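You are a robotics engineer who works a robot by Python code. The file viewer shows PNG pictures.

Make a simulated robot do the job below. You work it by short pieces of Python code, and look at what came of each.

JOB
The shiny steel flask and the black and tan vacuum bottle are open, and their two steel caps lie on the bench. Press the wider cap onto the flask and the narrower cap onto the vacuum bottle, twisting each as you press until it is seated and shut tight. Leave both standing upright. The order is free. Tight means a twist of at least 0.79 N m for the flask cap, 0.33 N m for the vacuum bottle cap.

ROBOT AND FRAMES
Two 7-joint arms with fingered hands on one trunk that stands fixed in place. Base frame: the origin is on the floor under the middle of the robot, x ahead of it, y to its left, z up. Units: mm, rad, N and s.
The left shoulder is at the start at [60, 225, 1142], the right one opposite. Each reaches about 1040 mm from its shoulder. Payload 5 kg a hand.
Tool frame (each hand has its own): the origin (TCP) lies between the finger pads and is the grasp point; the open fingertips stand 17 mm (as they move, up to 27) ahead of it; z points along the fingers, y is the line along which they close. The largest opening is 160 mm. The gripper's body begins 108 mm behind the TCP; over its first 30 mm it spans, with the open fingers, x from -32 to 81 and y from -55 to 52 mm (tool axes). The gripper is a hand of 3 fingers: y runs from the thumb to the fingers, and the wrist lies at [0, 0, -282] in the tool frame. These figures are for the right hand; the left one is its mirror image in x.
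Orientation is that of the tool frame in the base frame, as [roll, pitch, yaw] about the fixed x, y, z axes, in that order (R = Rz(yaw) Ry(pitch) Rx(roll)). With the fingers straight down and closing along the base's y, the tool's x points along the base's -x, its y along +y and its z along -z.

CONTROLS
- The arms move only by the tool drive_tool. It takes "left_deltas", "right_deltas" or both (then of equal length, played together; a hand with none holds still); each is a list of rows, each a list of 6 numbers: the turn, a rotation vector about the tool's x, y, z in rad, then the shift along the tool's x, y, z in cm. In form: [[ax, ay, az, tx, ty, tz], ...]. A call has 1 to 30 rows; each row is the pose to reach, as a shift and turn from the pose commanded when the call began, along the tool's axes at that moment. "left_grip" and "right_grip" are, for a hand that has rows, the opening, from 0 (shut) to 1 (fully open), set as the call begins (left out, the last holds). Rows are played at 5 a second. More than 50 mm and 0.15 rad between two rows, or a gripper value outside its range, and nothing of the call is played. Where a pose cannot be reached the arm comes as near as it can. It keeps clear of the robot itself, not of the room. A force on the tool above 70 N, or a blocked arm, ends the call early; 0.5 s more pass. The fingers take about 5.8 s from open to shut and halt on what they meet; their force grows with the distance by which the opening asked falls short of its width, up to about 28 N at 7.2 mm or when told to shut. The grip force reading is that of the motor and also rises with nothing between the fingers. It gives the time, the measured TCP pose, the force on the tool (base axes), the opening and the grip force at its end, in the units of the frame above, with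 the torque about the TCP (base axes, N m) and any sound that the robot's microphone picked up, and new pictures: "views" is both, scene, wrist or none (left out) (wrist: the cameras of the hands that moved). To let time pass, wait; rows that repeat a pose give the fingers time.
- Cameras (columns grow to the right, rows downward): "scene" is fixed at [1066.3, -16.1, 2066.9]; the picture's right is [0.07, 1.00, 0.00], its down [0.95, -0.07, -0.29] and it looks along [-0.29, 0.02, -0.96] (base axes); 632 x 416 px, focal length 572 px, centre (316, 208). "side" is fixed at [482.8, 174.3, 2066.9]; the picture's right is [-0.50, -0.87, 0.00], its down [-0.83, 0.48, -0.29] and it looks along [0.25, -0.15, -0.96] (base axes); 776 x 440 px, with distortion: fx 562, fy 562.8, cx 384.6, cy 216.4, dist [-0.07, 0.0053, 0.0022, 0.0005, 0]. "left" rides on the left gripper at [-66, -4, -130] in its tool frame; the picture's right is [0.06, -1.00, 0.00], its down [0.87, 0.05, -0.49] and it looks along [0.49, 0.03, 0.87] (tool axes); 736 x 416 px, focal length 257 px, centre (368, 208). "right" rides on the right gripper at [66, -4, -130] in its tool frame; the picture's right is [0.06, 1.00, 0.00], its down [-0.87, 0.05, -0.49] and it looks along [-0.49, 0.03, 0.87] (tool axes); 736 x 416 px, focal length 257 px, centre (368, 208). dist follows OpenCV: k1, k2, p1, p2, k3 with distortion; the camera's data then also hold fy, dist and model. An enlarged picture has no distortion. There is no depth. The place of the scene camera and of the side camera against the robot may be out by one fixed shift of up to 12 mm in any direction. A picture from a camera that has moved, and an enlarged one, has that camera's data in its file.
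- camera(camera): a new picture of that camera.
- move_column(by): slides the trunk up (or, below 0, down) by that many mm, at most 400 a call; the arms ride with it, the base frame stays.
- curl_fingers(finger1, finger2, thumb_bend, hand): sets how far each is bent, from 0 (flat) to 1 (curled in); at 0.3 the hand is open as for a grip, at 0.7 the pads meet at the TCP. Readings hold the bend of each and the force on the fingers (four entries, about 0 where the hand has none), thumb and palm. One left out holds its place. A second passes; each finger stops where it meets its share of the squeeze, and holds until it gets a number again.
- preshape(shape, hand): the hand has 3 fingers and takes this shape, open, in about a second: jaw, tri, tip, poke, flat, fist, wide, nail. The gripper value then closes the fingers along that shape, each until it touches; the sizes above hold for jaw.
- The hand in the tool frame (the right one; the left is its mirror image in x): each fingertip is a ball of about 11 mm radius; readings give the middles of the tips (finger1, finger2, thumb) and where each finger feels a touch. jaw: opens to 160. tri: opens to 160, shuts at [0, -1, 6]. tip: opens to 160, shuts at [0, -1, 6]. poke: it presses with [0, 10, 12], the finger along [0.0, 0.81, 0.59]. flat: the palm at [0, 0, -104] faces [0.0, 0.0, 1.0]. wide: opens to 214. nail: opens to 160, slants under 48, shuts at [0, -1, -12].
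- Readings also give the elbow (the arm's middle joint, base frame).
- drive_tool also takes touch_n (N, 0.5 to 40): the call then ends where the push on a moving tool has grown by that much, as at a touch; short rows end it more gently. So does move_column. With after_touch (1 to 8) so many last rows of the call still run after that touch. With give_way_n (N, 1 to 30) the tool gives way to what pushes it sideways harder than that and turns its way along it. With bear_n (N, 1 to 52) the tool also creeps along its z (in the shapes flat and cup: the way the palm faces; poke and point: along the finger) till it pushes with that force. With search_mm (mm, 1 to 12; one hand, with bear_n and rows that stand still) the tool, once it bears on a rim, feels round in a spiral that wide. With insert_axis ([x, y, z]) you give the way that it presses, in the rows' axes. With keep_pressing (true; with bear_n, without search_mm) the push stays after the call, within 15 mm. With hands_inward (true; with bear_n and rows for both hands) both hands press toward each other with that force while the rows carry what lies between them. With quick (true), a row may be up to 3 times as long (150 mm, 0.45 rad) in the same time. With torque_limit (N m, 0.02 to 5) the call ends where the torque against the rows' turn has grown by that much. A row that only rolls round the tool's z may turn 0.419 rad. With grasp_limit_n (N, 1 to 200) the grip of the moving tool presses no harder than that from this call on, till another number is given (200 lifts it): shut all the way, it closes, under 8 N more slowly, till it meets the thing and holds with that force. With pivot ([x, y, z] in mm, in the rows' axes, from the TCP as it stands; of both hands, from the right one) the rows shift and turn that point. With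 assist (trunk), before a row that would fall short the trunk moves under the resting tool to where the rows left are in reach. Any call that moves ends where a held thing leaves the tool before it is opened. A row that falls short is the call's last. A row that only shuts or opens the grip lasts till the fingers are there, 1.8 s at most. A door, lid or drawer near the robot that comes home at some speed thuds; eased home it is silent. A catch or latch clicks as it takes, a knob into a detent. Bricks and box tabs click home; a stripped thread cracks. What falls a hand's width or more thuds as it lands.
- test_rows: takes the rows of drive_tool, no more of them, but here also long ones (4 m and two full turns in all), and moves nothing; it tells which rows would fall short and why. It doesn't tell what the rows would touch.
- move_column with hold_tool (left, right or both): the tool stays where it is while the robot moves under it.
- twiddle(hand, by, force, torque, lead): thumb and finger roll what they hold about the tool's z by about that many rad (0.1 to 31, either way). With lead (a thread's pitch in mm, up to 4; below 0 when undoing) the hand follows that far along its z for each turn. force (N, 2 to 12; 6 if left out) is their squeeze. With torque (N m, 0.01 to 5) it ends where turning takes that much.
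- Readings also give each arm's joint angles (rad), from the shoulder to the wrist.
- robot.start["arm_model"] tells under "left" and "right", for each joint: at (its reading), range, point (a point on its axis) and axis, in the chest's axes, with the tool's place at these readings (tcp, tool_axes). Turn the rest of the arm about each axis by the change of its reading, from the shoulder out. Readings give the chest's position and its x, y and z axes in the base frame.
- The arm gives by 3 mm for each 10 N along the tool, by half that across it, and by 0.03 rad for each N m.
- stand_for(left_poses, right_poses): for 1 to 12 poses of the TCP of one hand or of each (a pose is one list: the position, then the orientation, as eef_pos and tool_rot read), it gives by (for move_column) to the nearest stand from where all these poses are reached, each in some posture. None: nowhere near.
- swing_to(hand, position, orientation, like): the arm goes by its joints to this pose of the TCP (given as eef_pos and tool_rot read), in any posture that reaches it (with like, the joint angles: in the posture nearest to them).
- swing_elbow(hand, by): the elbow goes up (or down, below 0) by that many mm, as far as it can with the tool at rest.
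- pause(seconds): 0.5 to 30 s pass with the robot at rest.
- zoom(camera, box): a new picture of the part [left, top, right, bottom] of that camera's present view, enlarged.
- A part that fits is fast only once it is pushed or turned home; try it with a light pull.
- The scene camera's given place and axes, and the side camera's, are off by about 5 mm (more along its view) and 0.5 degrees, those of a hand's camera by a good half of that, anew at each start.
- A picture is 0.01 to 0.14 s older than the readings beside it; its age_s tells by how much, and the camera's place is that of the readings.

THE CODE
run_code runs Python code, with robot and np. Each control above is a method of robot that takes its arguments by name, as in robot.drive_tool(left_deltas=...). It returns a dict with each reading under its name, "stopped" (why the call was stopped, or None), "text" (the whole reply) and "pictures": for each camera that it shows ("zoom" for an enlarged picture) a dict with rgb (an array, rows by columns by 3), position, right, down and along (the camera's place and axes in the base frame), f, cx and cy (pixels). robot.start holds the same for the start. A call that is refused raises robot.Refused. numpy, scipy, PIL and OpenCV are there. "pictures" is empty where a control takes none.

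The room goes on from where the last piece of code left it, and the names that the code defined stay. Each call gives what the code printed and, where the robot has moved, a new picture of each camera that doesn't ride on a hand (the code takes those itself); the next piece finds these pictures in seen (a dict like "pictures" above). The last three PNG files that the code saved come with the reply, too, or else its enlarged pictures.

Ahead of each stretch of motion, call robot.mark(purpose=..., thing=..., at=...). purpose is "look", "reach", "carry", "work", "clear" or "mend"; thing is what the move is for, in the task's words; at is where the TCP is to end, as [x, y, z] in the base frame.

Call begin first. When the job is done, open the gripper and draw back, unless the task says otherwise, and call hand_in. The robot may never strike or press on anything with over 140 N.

Request:
begin()

```text
The code runs in /workdir/runs/start0.
time_s: 0.0
left_eef_pos: [610.3, 277.3, 1108.3]
left_tool_rot: [-3.141, 0.002, 3.141]
left_wrist_force: [0.2, -0.4, 0.0]
left_ft_torque: [0.03, 0.01, 0.01]
left_finger_gap: 160.0
left_grip_force: 0.0
left_shape: jaw
left_bend: [0.3, 0.3, 0.3]
left_finger forces: [0.1, 0.1, 0.1, 0.0, 0.0, 0.0]
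left_fingertips: [[-14.3, 91.4, 6.0], [14.5, 91.2, 6.0], [0.6, -91.8, 4.9]]
left_joint angles: [-0.103, 0.45, -0.058, 1.499, -0.766, 1.461, 1.323]
left_elbow: [270.5, 326.2, 1475.3]
right_eef_pos: [622.1, -234.8, 1107.3]
right_tool_rot: [-3.14, 0.001, -3.14]
right_wrist_force: [-0.3, -0.5, -0.2]
right_ft_torque: [0.02, 0.02, -0.01]
right_finger_gap: 160.0
right_grip_force: 0.1
right_shape: jaw
right_bend: [0.3, 0.3, 0.3]
right_finger forces: [0.0, 0.0, 0.0, 0.1, 0.0, 0.0]
right_fingertips: [[14.3, 89.8, 7.3], [-14.9, 90.0, 7.5], [0.1, -92.2, 5.4]]
right_joint angles: [-0.255, 0.503, -0.18, 1.466, -0.698, 1.456, -1.794]
right_elbow: [280.8, -290.9, 1473.3]
trunk travel left (down, up): [-530.0, 60.0]
chest position: [-0.3, 0.6, 1143.0]
chest axes: [[1.0, -0.0002, -0.0001], [0.0002, 1.0, 0.0], [0.0001, 0.0, 1.0]]
at 0 s; pictures: scene, side
```

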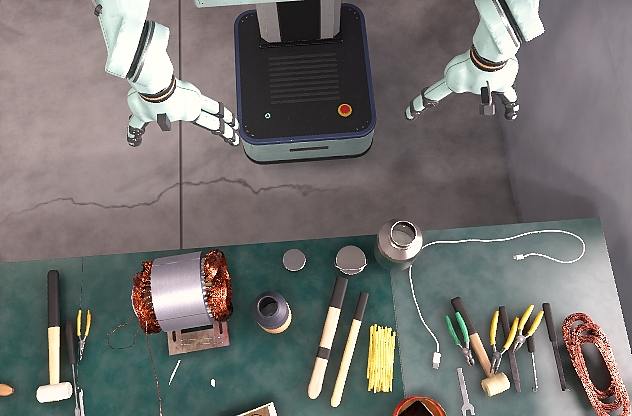

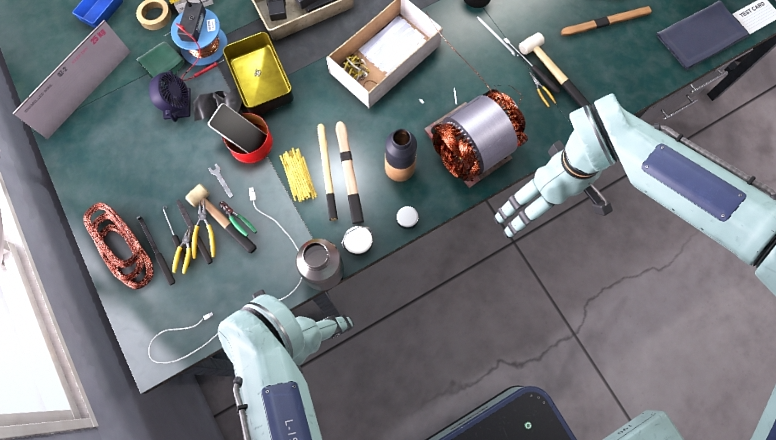

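```python
import numpy as np
from PIL import Image
print(robot.start.keys())
print(robot.start['arm_model'])
for k,p in robot.start['pictures'].items():
    print(k,{a:b for a,b in p.items() if a!='rgb'})
z1=robot.zoom(camera='scene',box=[240,200,440,345])
z2=robot.zoom(camera='side',box=[275,115,455,300])
for z in (z1,z2):
    p=z['pictures']['zoom'];print(p['rgb'].shape,{a:b for a,b in p.items() if a!='rgb'})
print(z1['text'])
```

```text
dict_keys(['stopped', 'text', 'time_s', 'left_eef_pos', 'left_tool_rot', 'left_wrist_force', 'left_ft_torque', 'left_finger_gap', 'left_grip_force', 'left_shape', 'left_bend', 'left_finger forces', 'left_fingertips', 'left_joint angles', 'left_elbow', 'right_eef_pos', 'right_tool_rot', 'right_wrist_force', 'right_ft_torque', 'right_finger_gap', 'right_grip_force', 'right_shape', 'right_bend', 'right_finger forces', 'right_fingertips', 'right_joint angles', 'right_elbow', 'trunk travel left (down, up)', 'chest position', 'chest axes', 'pictures', 'arm_model'])
{'left': {'at': [-0.10367, 0.4496, -0.05707, 1.49924, -0.7662, 1.46084, 1.32348], 'range': [[-2.25147, 2.25147], [-1.46608, 2.05949], [-2.56563, 2.56563], [0.03491, 2.56563], [-2.86234, 2.86234], [-2.86234, 2.86234], [-3.00197, 3.00197]], 'point': [[59.9, 166.2, -160.3], [59.9, 224.8, 0.1], [112.0, 256.9, 103.9], [268.5, 324.7, 330.8], [387.8, 317.1, 327.7], [611.0, 277.9, 247.9], [611.0, 277.9, 177.9]], 'axis': [[-0.0001, 0.3429, 0.9394], [0.1035, 0.9343, -0.341], [-0.4321, -0.2666, -0.8615], [0.0522, 0.9463, -0.319], [-0.9289, 0.1633, 0.3324], [-0.2119, 0.8396, 0.5001], [0.0, 0.0, 1.0]], 'slides': [False, False, False, False, False, False, False], 'tcp': [611.0, 277.9, -33.9], 'tool_axes': [[-1.0, 0.0002, 0.0], [0.0002, 1.0, 0.0], [0.0, 0.0, -1.0]]}, 'right': {'at': [-0.25447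, 0.50231, -0.17994, 1.46555, -0.69778, 1.45526, -1.7942], 'range': [[-2.25147, 2.25147], [-1.46608, 2.05949], [-2.56563, 2.56563], [0.03491, 2.56563], [-2.86234, 2.86234], [-2.86234, 2.86234], [-3.00197, 3.00197]], 'point': [[59.9, -166.3, -160.3], [59.9, -224.8, 0.1], [116.0, -247.4, 104.3], [281.2, -291.9, 330.8], [400.1, -279.3, 327.9], [622.1, -235.4, 247.1], [622.1, -235.4, 177.1]], 'axis': [[0.0001, 0.3429, -0.9394], [-0.2517, 0.9091, 0.3319], [0.4659, -0.1867, 0.8649], [-0.0959, 0.9611, 0.2591], [0.9237, 0.1829, -0.3366], [0.1921, 0.8444, -0.5001], [0.0, 0.0001, -1.0]], 'slides': [False, False, False, False, False, False, False], 'tcp': [622.1, -235.3, -34.7], 'tool_axes': [[-1.0, 0.0002, 0.0], [0.0002, 1.0, 0.0001], [0.0, 0.0001, -1.0]]}}
scene {'position': array([1066.3,  -16.1, 2066.9]), 'right': array([0.0726, 0.9974, 0.    ]), 'down': array([ 0.9538, -0.0694, -0.2922]), 'along': array([-0.2914,  0.0212, -0.9564]), 'f': 571.5, 'cx': 316.0, 'cy': 208.0, 'age_s': 0.024}
right {'position': array([ 555.4, -238.6, 1237.9]), 'right': array([-0.0616,  0.9981, -0.0014]), 'down': array([0.869 , 0.0543, 0.4917]), 'along': array([ 0.4908,  0.0291, -0.8708]), 'f': 256.7, 'cx': 368.0, 'cy': 208.0, 'age_s': 0.049}
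left {'position': array([ 678.2,  272.6, 1237.4]), 'right': array([-6.140e-02, -9.981e-01,  3.000e-04]), 'down': array([-0.8689,  0.0535,  0.492 ]), 'along': array([-0.4911,  0.0299, -0.8705]), 'f': 256.7, 'cx': 368.0, 'cy': 208.0, 'age_s': 0.024}
side {'position': array([ 482.8,  174.3, 2066.9]), 'right': array([-0.5011, -0.8654,  0.    ]), 'down': array([-0.8276,  0.4792, -0.2921]), 'along': array([ 0.2528, -0.1464, -0.9564]), 'f': 562.0, 'cx': 384.6, 'cy': 216.4, 'fy': 562.8, 'dist': array([-0.07  ,  0.0053,  0.0022,  0.0005,  0.    ]), 'model': 'radial', 'age_s': 0.043}
(416, 632, 3) {'position': array([1066.3,  -16.1, 2066.9]), 'right': array([0.0726, 0.9974, 0.    ]), 'down': array([ 0.9538, -0.0694, -0.2922]), 'along': array([-0.2914,  0.0212, -0.9564]), 'f': 1639.5, 'cx': 247.1, 'cy': 23.0, 'age_s': 0.024}
(443, 776, 3) {'position': array([ 482.8,  174.3, 2066.9]), 'right': array([-0.5011, -0.8654,  0.    ]), 'down': array([-0.8276,  0.4792, -0.2921]), 'along': array([ 0.2528, -0.1464, -0.9564]), 'f': 1339.7, 'cx': 435.1, 'cy': 242.9, 'age_s': 0.043}
2.87 times; it has an f, cx and cy of its own
at 0 s; pictures: 002_zoom.png, 003_zoom.png
```

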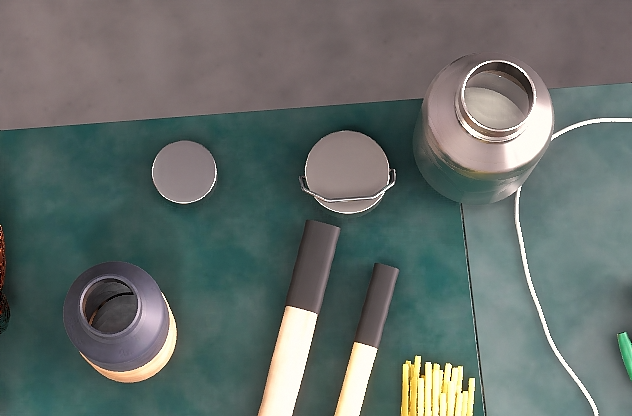

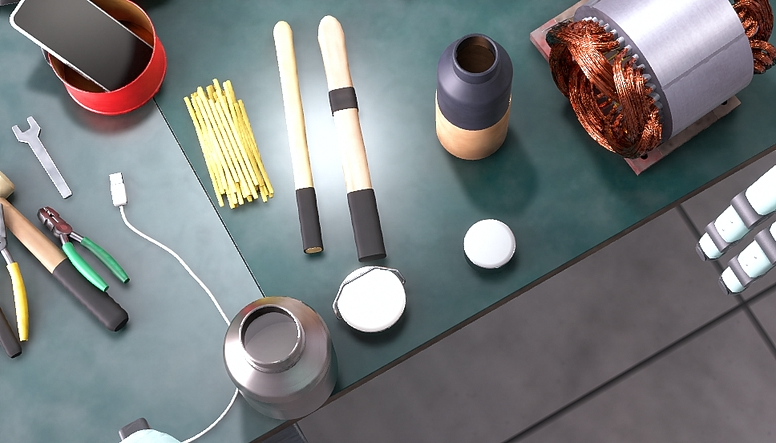

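```python
Z={}
def zoom(cam,c,hw,name=None):
    W,H={'scene':(632,416),'side':(776,440),'left':(736,416),'right':(736,416)}[cam]
    hh=hw*H/W
    r=robot.zoom(camera=cam,box=[c[0]-hw,c[1]-hh,c[0]+hw,c[1]+hh])
    p=r['pictures']['zoom']
    if name: Z[name]=p
    return p
zoom('scene',(350,261),50,'sc_wc');zoom('scene',(294,261),50,'sc_nc');zoom('scene',(400,244),52,'sc_fl');zoom('scene',(272,312),50,'sc_bo')
zoom('side',(358,240),62,'si_wc');zoom('side',(407,216),62,'si_nc');zoom('side',(319,263),62,'si_fl');zoom('side',(400,155),62,'si_bo')
def stack(names,fn,cols=2):
    ims=[Z[n]['rgb'] if isinstance(n,str) else n for n in names]
    h=max(i.shape[0] for i in ims);w=max(i.shape[1] for i in ims)
    rows=(len(ims)+cols-1)//cols
    out=np.zeros((h*rows,w*cols,3),np.uint8)
    for k,i in enumerate(ims):
        out[(k//cols)*h:(k//cols)*h+i.shape[0],(k%cols)*w:(k%cols)*w+i.shape[1]]=i
    Image.fromarray(out).save(fn)
stack(['sc_wc','sc_nc','sc_fl','sc_bo'],'a.png')
stack(['si_wc','si_nc','si_fl','si_bo'],'b.png')
for k,p in Z.items(): print(k,p['rgb'].shape,p['f'],p['cx'],p['cy'])
stack([robot.start['pictures']['left']['rgb'],robot.start['pictures']['right']['rgb']],'c.png')
```

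```text
sc_wc (416, 632, 3) 3611.7 101.1 -127.0
sc_nc (416, 632, 3) 3611.7 455.0 -127.0
sc_fl (416, 632, 3) 3472.8 -194.5 -10.8
sc_bo (416, 632, 3) 3611.7 594.1 -449.3
si_wc (443, 776, 3) 3509.6 554.5 74.0
si_nc (443, 776, 3) 3512.0 247.5 223.8
si_fl (443, 776, 3) 3499.9 798.2 -69.4
si_bo (443, 776, 3) 3502.3 291.5 604.7
at 0 s; pictures: a.png, b.png, c.png
```

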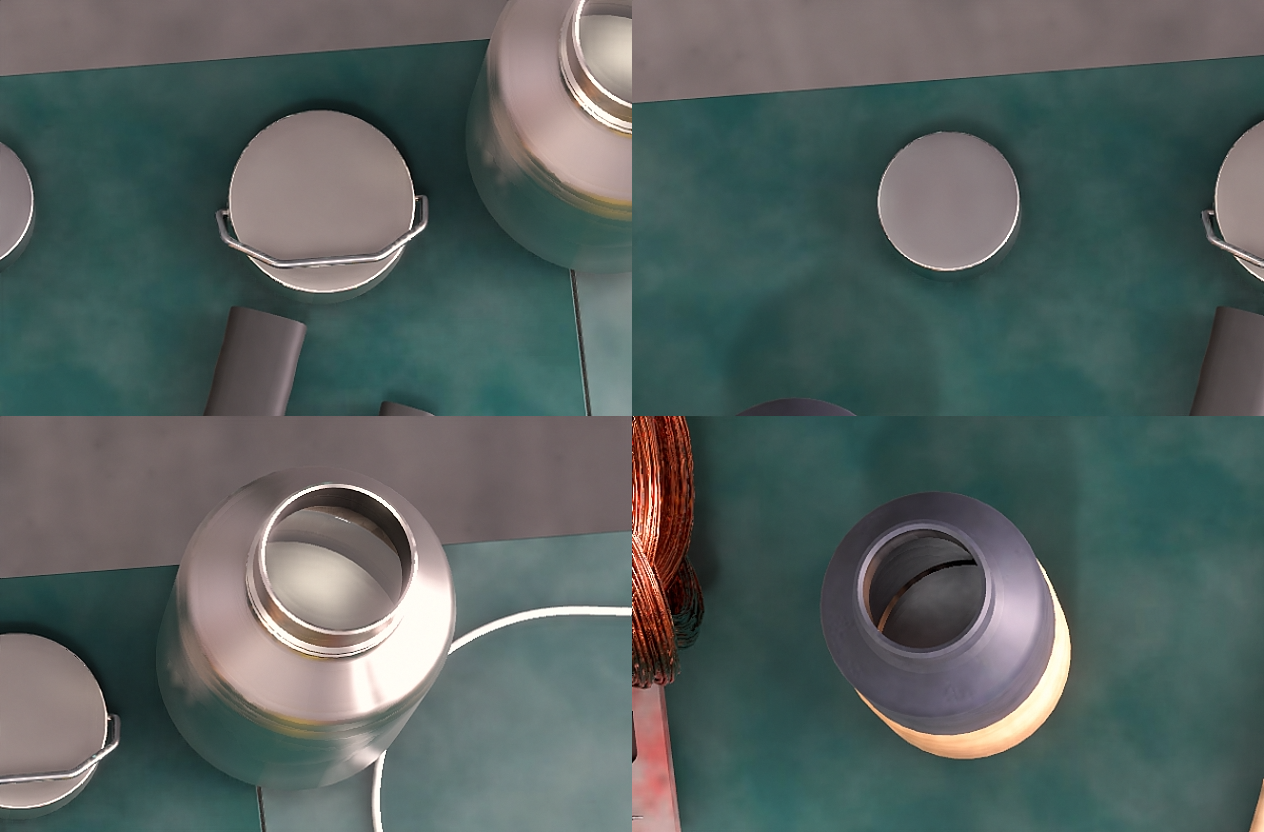

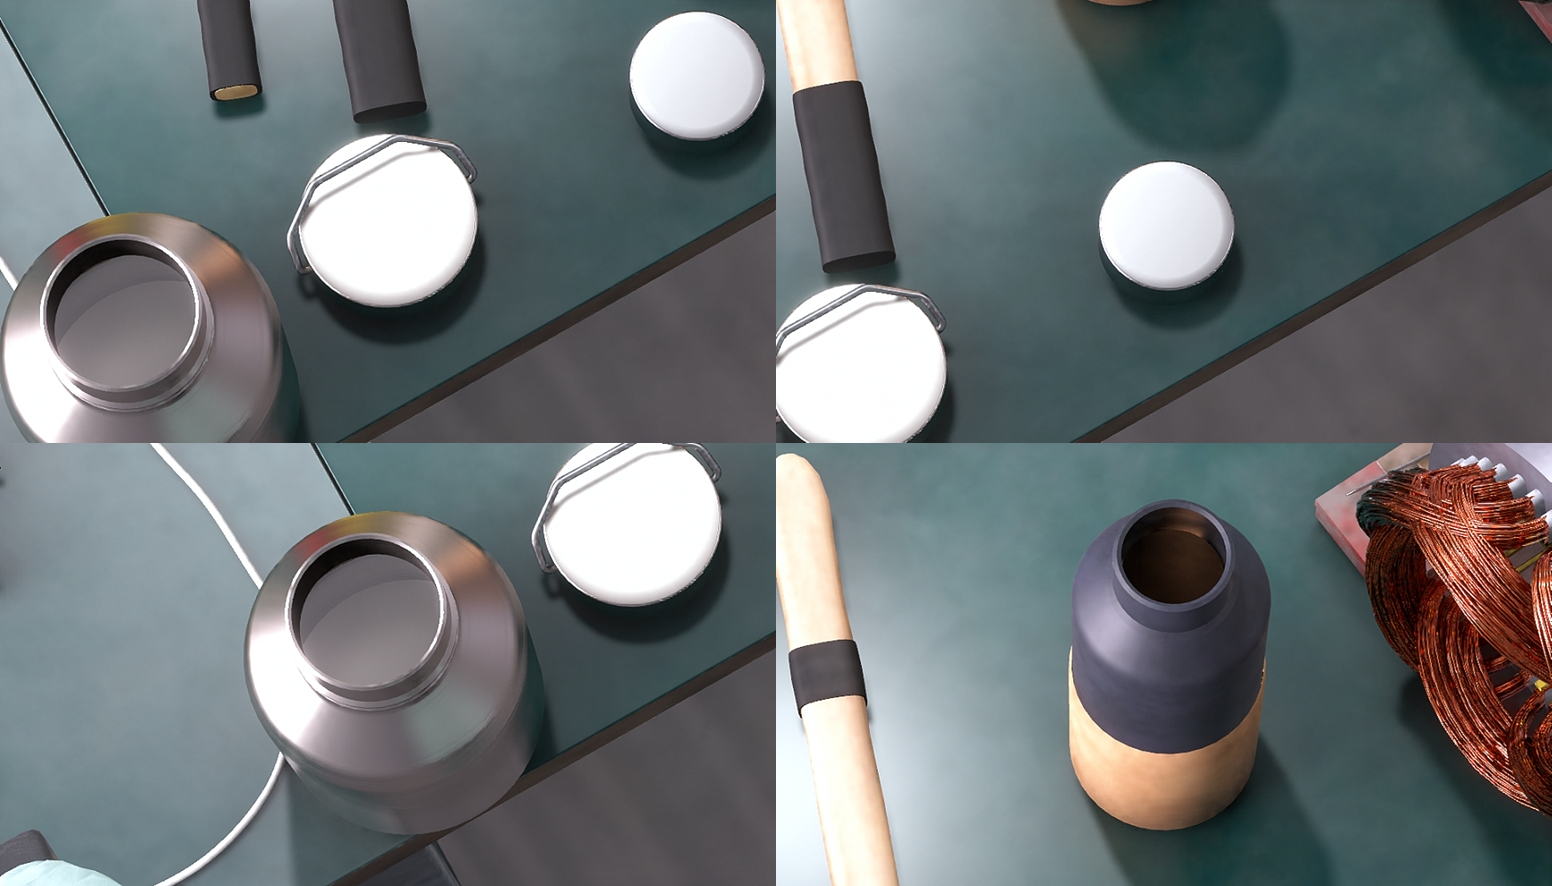

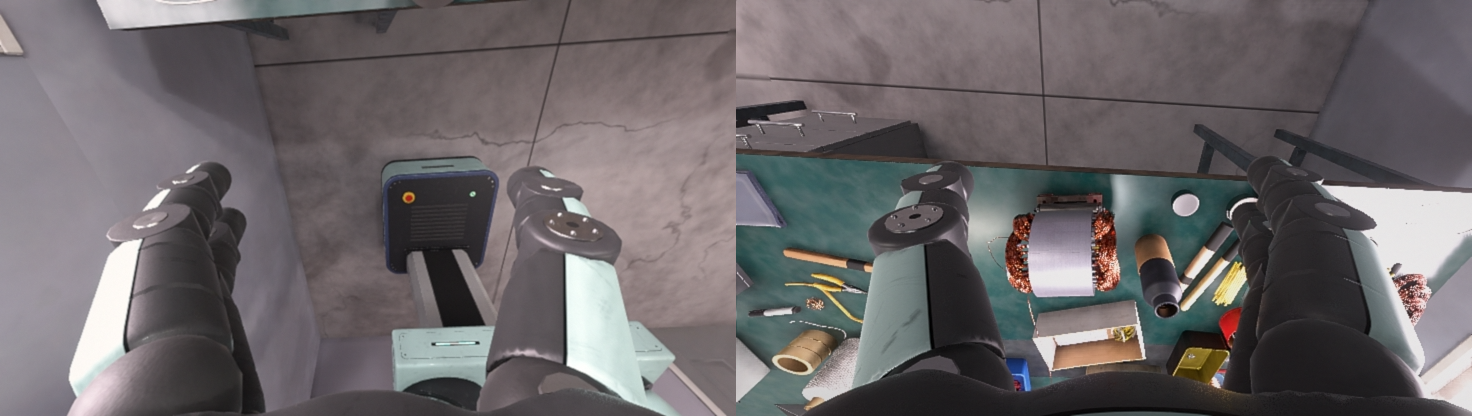

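```python
def ray(p,u,v):
    d=p['along']+p['right']*(u-p['cx'])/p['f']+p['down']*(v-p['cy'])/p.get('fy',p['f'])
    return np.array(p['position'],float),d/np.linalg.norm(d)
def proj(p,X):
    X=np.atleast_2d(X)-p['position']
    z=X@p['along'];x=X@p['right']/z;y=X@p['down']/z
    if 'dist' in p:
        k1,k2,p1,p2,k3=p['dist'];r2=x*x+y*y;s=1+k1*r2+k2*r2*r2+k3*r2**3
        x,y=x*s+2*p1*x*y+p2*(r2+2*x*x),y*s+p1*(r2+2*y*y)+2*p2*x*y
    return np.c_[p['cx']+p['f']*x,p['cy']+p.get('fy',p['f'])*y]
def tri(*obs):
    A=np.zeros((3,3));b=np.zeros(3);R=[]
    for p,u,v in obs:
        o,d=ray(p,u,v);M=np.eye(3)-np.outer(d,d);A+=M;b+=M@o;R.append((o,M))
    X=np.linalg.solve(A,b)
    return X,[round(float(np.linalg.norm(M@(X-o))),1) for o,M in R]
def onz(p,u,v,z):
    o,d=ray(p,u,v);return o+d*(z-o[2])/d[2]
np.set_printoptions(precision=3,suppress=True,linewidth=150)
for n,a,b,ra,rb in [('wc',(322,201),(388,220),92,88),('nc',(317,201),(391,225),70,67),('fl',(338,142),(366,168),78,80),('bo',(293,174),(398,113),69,60)]:
    X,e=tri((Z['sc_'+n],*a),(Z['si_'+n],*b))
    print(n,X,e,[2*r*((X-Z[k+n]['position'])@Z[k+n]['along'])/Z[k+n]['f'] for k,r in(('sc_',ra),('si_',rb))])
zoom('right',(455,255),110,'r0')
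zoom('left',(430,60),110,'l0')
stack(['r0'],'a.png',1)
```

```text
wc [803.886  72.135 796.945] [10.5, 10.5] [np.float64(65.86866327865157), np.float64(65.72982569979546)]
nc [794.272 -56.317 797.376] [10.9, 10.9] [np.float64(50.10452489060132), np.float64(50.61916794194397)]
fl [785.473 174.728 936.462] [9.1, 9.1] [np.float64(52.42358695136383), np.float64(52.92055541208055)]
bo [ 915.835 -107.495  954.238] [10.3, 10.3] [np.float64(42.26151967171577), np.float64(41.62551994712323)]
Traceback (most recent call last):
  File "code3", line 25, in <module>
    zoom('left',(430,60),110,'l0')
    ~~~~^^^^^^^^^^^^^^^^^^^^^^^^^^
  File "code2", line 6, in zoom
    r=robot.zoom(camera=cam,box=[c[0]-hw,c[1]-hh,c[0]+hw,c[1]+hh])
Refused: -2.173913043478258 is not a number from 0 to 416
at 0 s; pictures: 012_zoom.png
```

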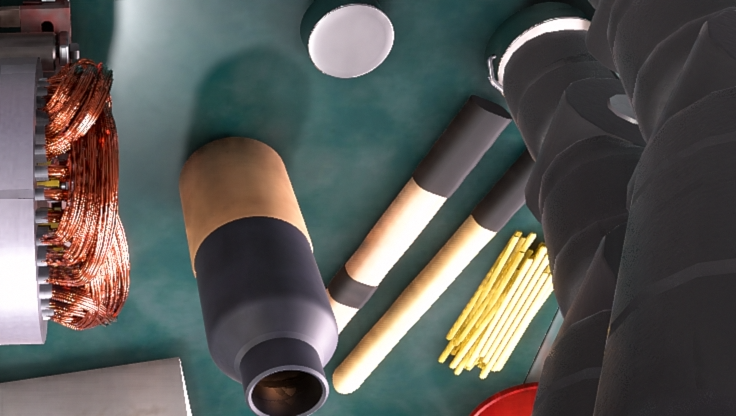

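```python
from scipy.spatial.transform import Rotation as Rot
import cv2
S=robot.start
def pose(r,h): return np.array(r[h+'_eef_pos'],float),Rot.from_euler('xyz',r[h+'_tool_rot']).as_matrix()
def tips(r,h):
    p,R=pose(r,h);return p+np.array(r[h+'_fingertips'])@R.T
def zoom(cam,c,hw,name=None):
    W,H={'scene':(632,416),'side':(776,440),'left':(736,416),'right':(736,416)}[cam]
    hh=hw*H/W
    c=[min(max(c[0],hw),W-hw),min(max(c[1],hh+1e-6),H-hh-1e-6)]
    r=robot.zoom(camera=cam,box=[float(c[0]-hw),float(c[1]-hh),float(c[0]+hw),float(c[1]+hh)])
    p=r['pictures']['zoom'];p['cam']=cam
    if name: Z[name]=p
    return p
ims=[]
for cam,hw in(('scene',52),('side',64)):
    P=S['pictures'][cam]
    for h in('left','right'):
        T=tips(S,h);uv=proj(P,T);print(cam,h,uv.round(1).tolist())
        for nm,c in(('f',uv[:2].mean(0)),('t',uv[2])):
            p=zoom(cam,c,hw,f'{cam}_{h}_{nm}')
            im=p['rgb'].copy()
            for X,q in zip(T,proj(p,T)):
                rr=11*p['f']/((X-p['position'])@p['along'])
                cv2.circle(im,(int(q[0]),int(q[1])),int(rr),(255,0,0),1)
            print(nm,proj(p,T).round(1).tolist())
            ims.append(im)
stack(ims[:4],'a.png');stack(ims[4:],'b.png')
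```

```text
scene left [[505.7, 118.4], [503.0, 104.4], [406.6, 117.3]]
f [[324.0, 250.3], [307.5, 165.4], [-277.8, 243.5]]
t [[918.4, 214.8], [901.9, 129.9], [316.2, 208.1]]
scene right [[228.4, 129.0], [229.0, 143.6], [128.9, 142.3]]
f [[314.0, 163.7], [317.6, 252.3], [-290.5, 244.7]]
t [[920.1, 127.0], [923.7, 215.6], [316.0, 208.0]]
side left [[241.3, 371.0], [249.1, 386.5], [341.5, 323.7]]
f [[368.5, 172.5], [414.1, 264.8], [965.2, -111.7]]
t [[-221.8, 511.0], [-175.1, 605.5], [389.0, 220.1]]
side right [[504.0, 231.1], [495.0, 217.6], [581.2, 176.7]]
f [[413.4, 261.9], [358.5, 181.2], [885.0, -67.0]]
t [[-78.2, 545.2], [-132.0, 466.1], [384.0, 222.9]]
at 0 s; pictures: a.png, b.png
```

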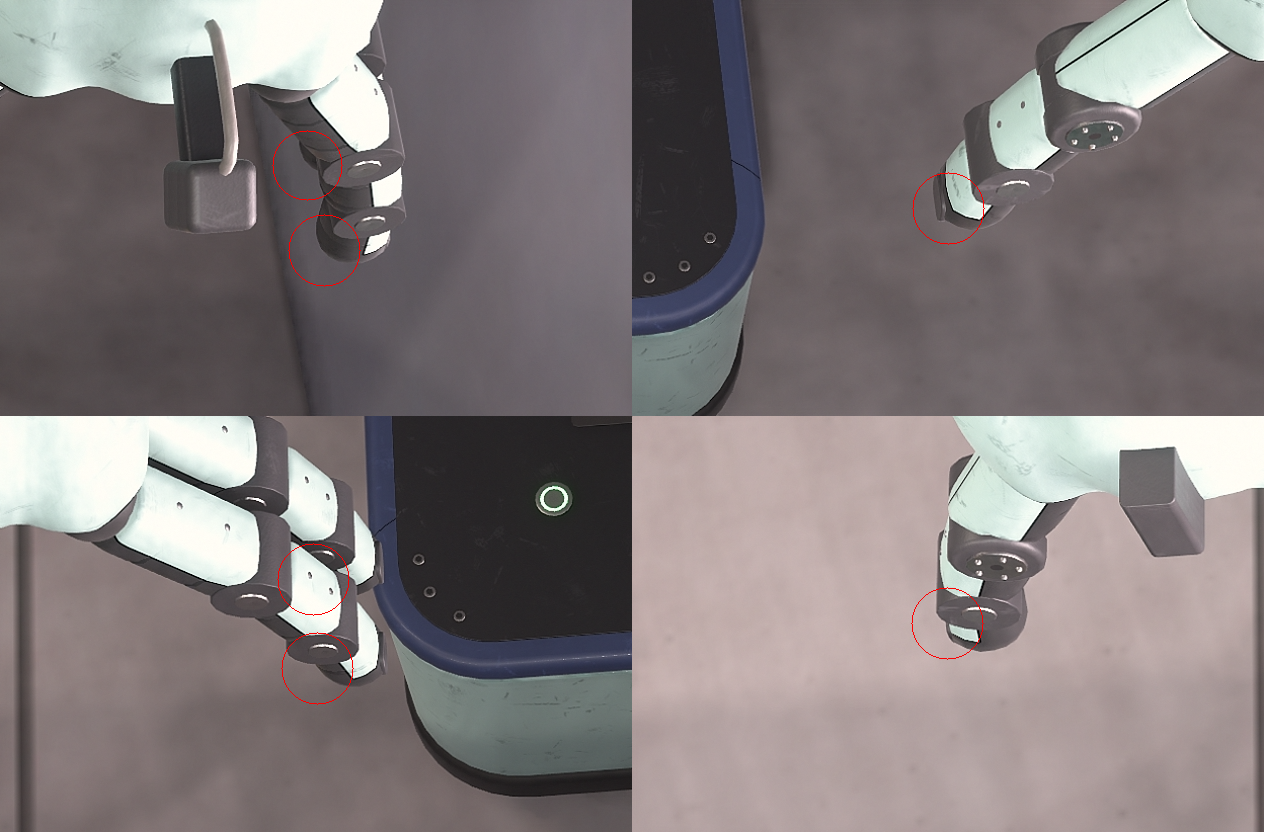

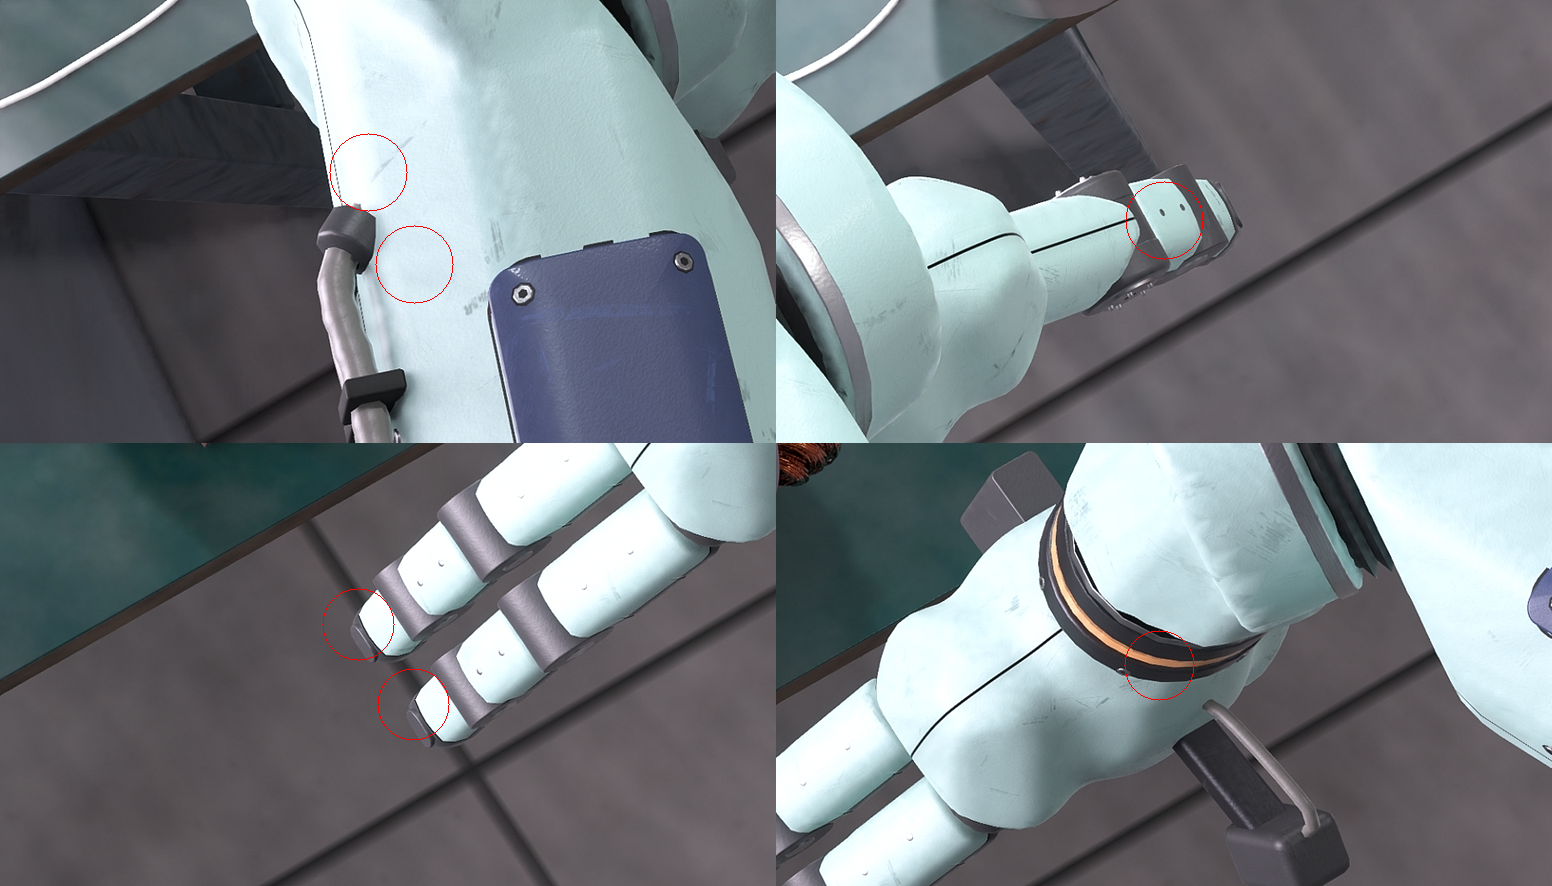

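```python
zoom('scene',(195,360),52,'s1');zoom('side',(435,115),64,'d1');zoom('scene',(560,240),52,'s2');zoom('side',(175,355),75,'d2')
zoom('scene',(70,320),85,'s3');zoom('side',(550,75),80,'d3')
zoom('right',(340,230),70,'r1');zoom('left',(110,35),61,'l1');zoom('right',(440,255),130,'r2');zoom('right',(100,280),70,'r3')
stack(['s1','d1','s2','d2'],'a.png');stack(['s3','d3'],'b.png');stack(['r1','l1','r2','r3'],'c.png')
```

```text
at 0 s; pictures: a.png, b.png, c.png
```

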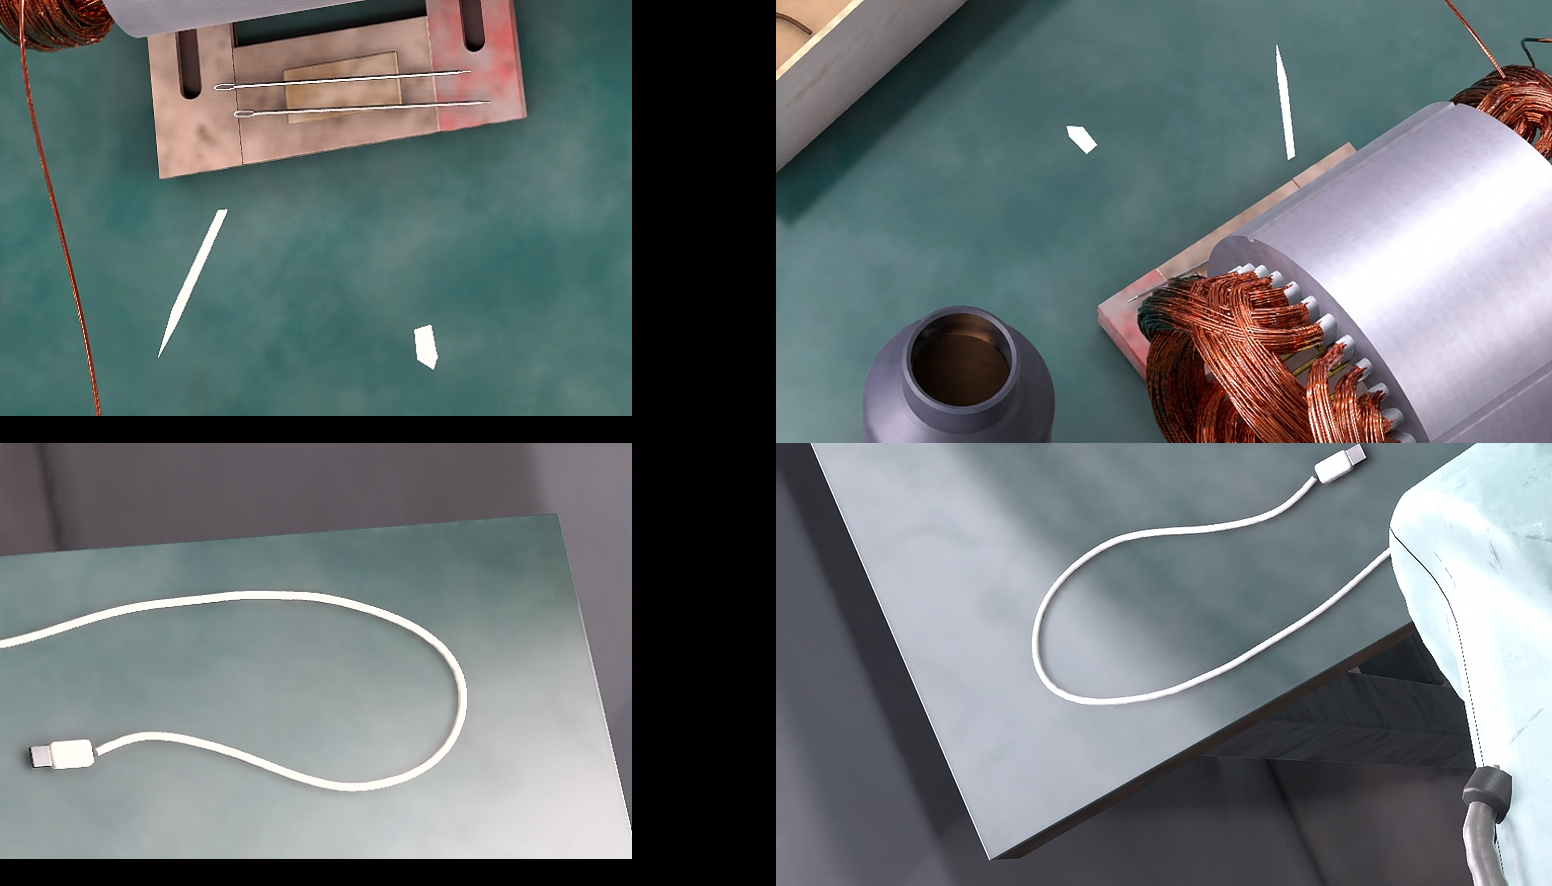

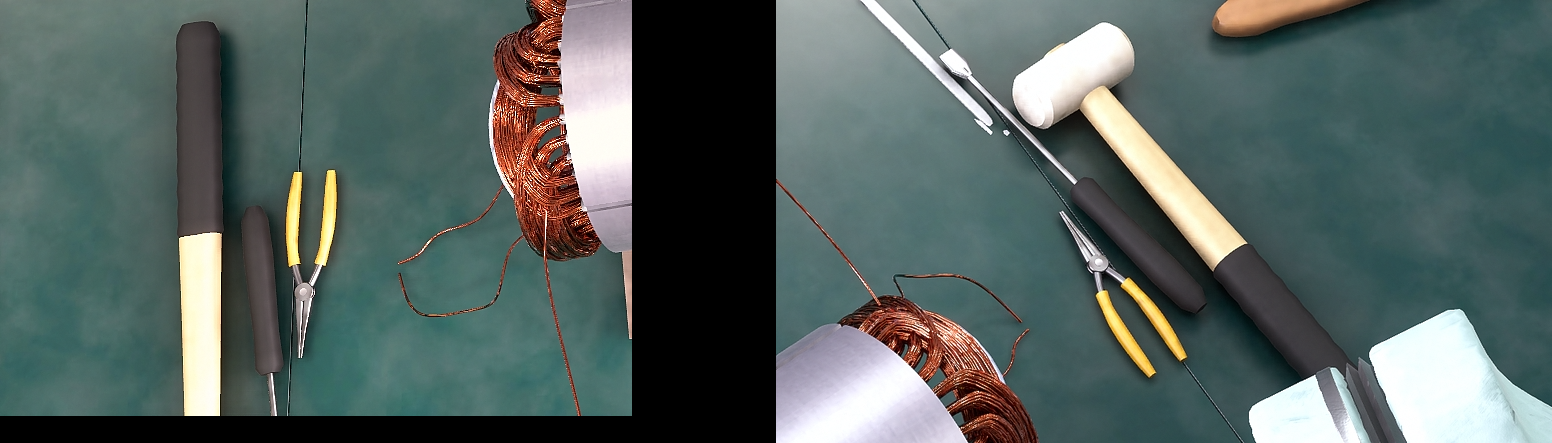

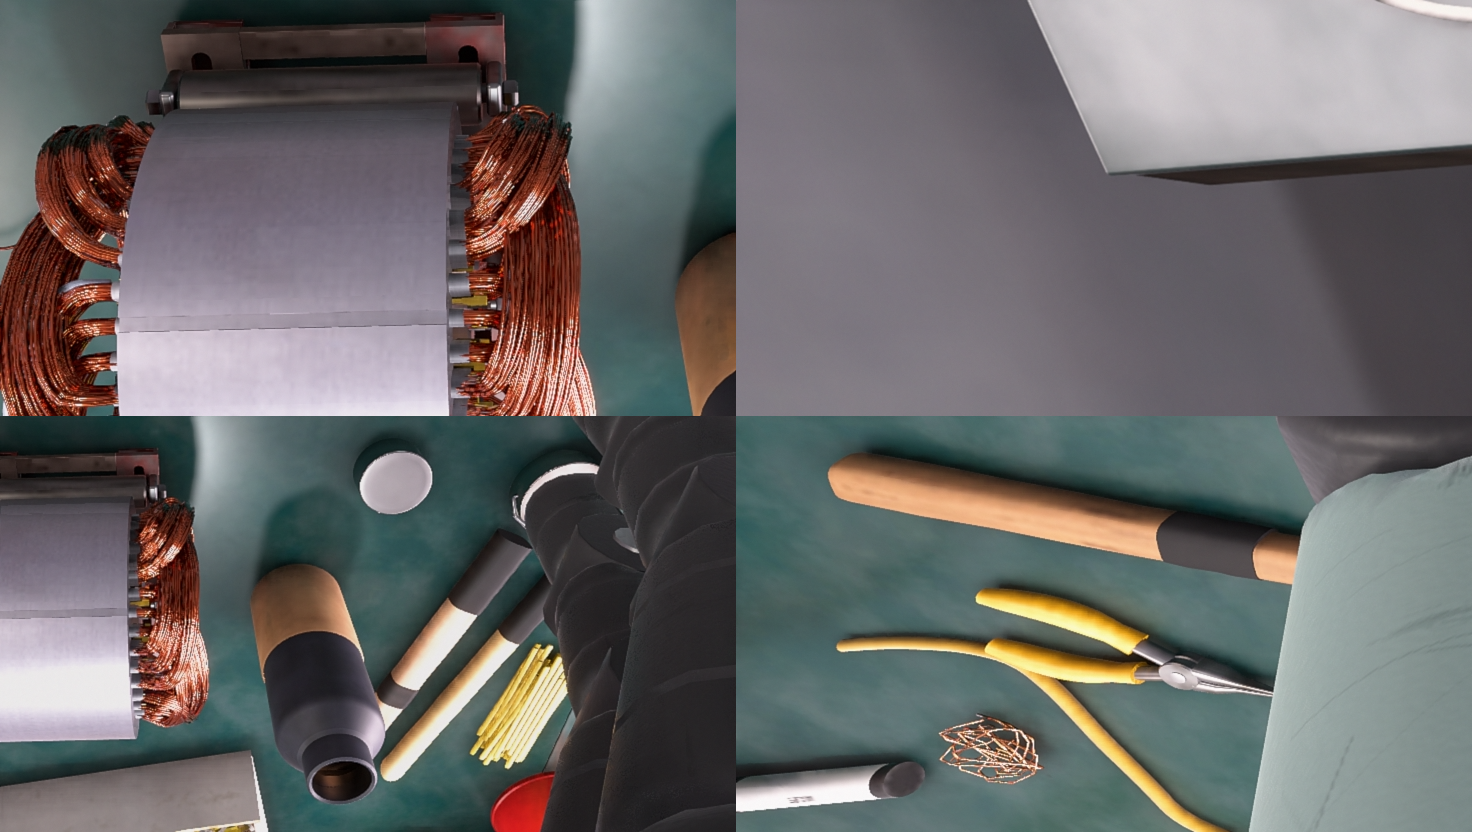

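```python
from scipy.optimize import least_squares
for k in Z:
    if 'cam' not in Z[k]: Z[k]['cam']={'sc':'scene','si':'side','r0':'right'}[k[:2]]
CAMS=['scene','side','left','right']
def corr(p,c):
    # c: rotvec (camera axes), shift (camera axes)
    B=np.c_[p['right'],p['down'],p['along']]
    U,_,Vt=np.linalg.svd(B);B=U@Vt
    B2=B@Rot.from_rotvec(c[:3]).as_matrix()
    q=dict(p);q['position']=np.array(p['position'])+B@c[3:];q['right'],q['down'],q['along']=B2.T
    return q
OBS={'wc':[('sc_wc',322,201),('si_wc',388,220)],
'nc':[('sc_nc',317,201),('si_nc',391,225),('r0',351,41)],
'fl':[('sc_fl',338,142),('si_fl',366,168)],
'bo':[('sc_bo',293,174),('si_bo',398,113),('r2',342,366)],
'b1':[('s1',158,357),('d1',501,44)],'b2':[('s1',223,210),('d1',515,158)],'b3':[('s1',433,369),('d1',291,126)],
'b4':[('s2',557,71),('d2',214,416),('l1',373,174)],
'plug':[('s2',72,311),('d2',557,23)],'pl':[('s3',304,292),('d3',322,263)]}
TL,TR=tips(S,'left'),tips(S,'right')
KN=[(TL[0],'scene_left_f',353,228),(TL[2],'scene_left_t',345,193),(TR[1],'scene_right_f',349,234),(TR[0],'scene_right_f',346,143),(TR[2],'scene_right_t',353,198),
(TL[2],'side_left_t',426,217),(TR[1],'side_right_f',390,180),(TR[0],'side_right_f',447,264)]
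def resid(p,X,u,v):
    q=proj(p,X)[0];d=(X-p['position'])@p['along']
    return (q-[u,v])*d/p['f']
def bundle():
    names=list(OBS)
    X0=np.array([tri(*[(Z[n],u,v) for n,u,v in OBS[k]])[0] for k in names])
    def f(x):
        C=dict(zip(CAMS,x[:24].reshape(4,6)));P=dict(zip(names,x[25:].reshape(-1,3)));r=[]
        for c in CAMS:
            s=(0.009,8) if c in('scene','side') else (0.004,2)
            r+=list(C[c][:3]/s[0])+list(C[c][3:]/s[1])
        for k in names:
            for n,u,v in OBS[k]: r+=list(resid(corr(Z[n],C[Z[n]['cam']]),P[k],u,v)/0.6)
            if k[0]=='b' and k[1].isdigit(): r.append((P[k][2]-x[24])/0.7)
        for X,n,u,v in KN: r+=list(resid(corr(Z[n],C[Z[n]['cam']]),X,u,v)/1.5)
        return np.array(r)
    s=least_squares(f,np.r_[np.zeros(24),770,X0.ravel()],x_scale='jac')
    cov=np.linalg.inv(s.jac.T@s.jac);sd=np.sqrt(np.diag(cov))
    C=dict(zip(CAMS,s.x[:24].reshape(4,6)));P=dict(zip(names,s.x[25:].reshape(-1,3)))
    print('cost',s.cost,len(s.fun),'bench',s.x[24],sd[24])
    for c in C:print(c,C[c])
    for k,e in zip(P,sd[25:].reshape(-1,3)):print(k,P[k],e)
    return C,P,s.x[24]
C,P,zb=bundle()
def cz(n): return corr(Z[n],C[Z[n]['cam']])
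```

```text
cost 5.766221865218435 90 bench 755.3486778742434 4.226820235735344
scene [-0.004 -0.008  0.003 -1.243  1.808 -3.966]
side [-0.004 -0.005 -0.002 -5.096 -3.312  2.468]
left [-0.001 -0.003 -0.003 -1.202  0.838 -0.631]
right [-0.001 -0.003  0.001 -1.44   0.477  0.63 ]
wc [809.39   71.318 775.311] [1.355 1.07  3.941]
nc [799.788 -59.23  776.355] [1.325 1.002 3.449]
fl [790.324 175.627 919.376] [1.02  1.006 2.745]
bo [ 922.915 -110.43   938.071] [1.165 0.953 2.352]
b1 [1053.566 -352.035  755.362] [2.155 2.013 4.271]
b2 [1003.686 -328.173  755.356] [1.983 1.887 4.247]
b3 [1065.059 -252.471  755.397] [2.111 1.699 4.268]
b4 [747.137 672.359 755.28 ] [1.875 3.32  4.221]
plug [828.616 464.796 759.944] [1.687 2.334 4.272]
pl [ 949.32  -546.297  760.609] [2.108 2.773 4.517]
at 0 s; pictures: none, as the robot has not moved
```

```python
def circ(c,r,z=None,n=90,R=None):
    t=np.linspace(0,2*np.pi,n);c=np.array([c[0],c[1],c[2] if z is None else z])
    L=np.c_[r*np.cos(t),r*np.sin(t),0*t]
    return c+(L if R is None else L@R.T)
def draw(p,curves,im=None,col=(255,0,0)):
    im=p['rgb'].copy() if im is None else im
    for c in curves:
        for q in proj(p,c):
            if abs(q).max()<5000: cv2.circle(im,(int(round(q[0])),int(round(q[1]))),1,col,-1)
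    return im
M={'wc':[circ(P['wc'],33.4),circ(P['wc'],33.4,zb)],'nc':[circ(P['nc'],25.6),circ(P['nc'],25.6,zb)],
'fl':[circ(P['fl'],26.7),circ(P['fl'],48.5,zb),circ(P['fl'],48.5,875),circ(P['fl'],29,900)],
'bo':[circ(P['bo'],21.3),circ(P['bo'],37,zb),circ(P['bo'],36.5,895),circ(P['bo'],21.3,918),circ(P['bo'],37,825)]}
stack([draw(cz('sc_'+k),M[k]) for k in M],'a.png');stack([draw(cz('si_'+k),M[k]) for k in M],'b.png')
stack([draw(cz('r0'),M['bo']+M['nc']+M['wc'])],'c.png',1)
for nm,a,b in [('bail piv -y',(220,213),(472,178)),('bail piv +y',(424,198),(300,270)),('bail c1',(277,263),(398,139)),('bail c2',(375,258),(314,184)),('bail k1',(224,238),(456,149)),('bail k2',(424,225),(292,236)),
 ('handle c1',(232,307),(425,102)),('handle c2',(306,323),(354,116))]:
    print(nm,tri((cz('sc_wc'),*a),(cz('si_wc'),*b)))
sc=corr(S['pictures']['scene'],C['scene'])
for nm,u,v,z in [('h2 end',364,293,765),('stator +y',232,290,860),('stator near',215,250,860),('stator near -y',150,258,860),('edge',300,239.5,755),('cable',421,249,757),('cable',410,270,757)]:print(nm,onz(sc,u,v,z))
```

```text
bail piv -y (array([809.624,  34.484, 767.685]), [0.2, 0.2])
bail piv +y (array([810.129, 109.139, 770.37 ]), [0.2, 0.2])
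bail c1 (array([832.76 ,  52.931, 784.44 ]), [0.4, 0.4])
bail c2 (array([833.429,  88.654, 783.188]), [0.7, 0.7])
bail k1 (array([820.581,  34.938, 775.864]), [0.3, 0.3])
bail k2 (array([821.43 , 106.602, 778.6  ]), [0.6, 0.6])
handle c1 (array([844.707,  35.665, 769.229]), [0.0, 0.0])
handle c2 (array([852.884,  62.013, 771.003]), [0.2, 0.2])
h2 end [886.014  94.797 765.   ]
stator +y [ 872.294 -192.     860.   ]
stator near [ 782.739 -226.149  860.   ]
stator near -y [ 789.928 -366.77   860.   ]
edge [747.507 -42.927 755.   ]
cable [792.064 238.728 757.   ]
cable [839.66  207.052 757.   ]
at 0 s; pictures: a.png, b.png, c.png
```

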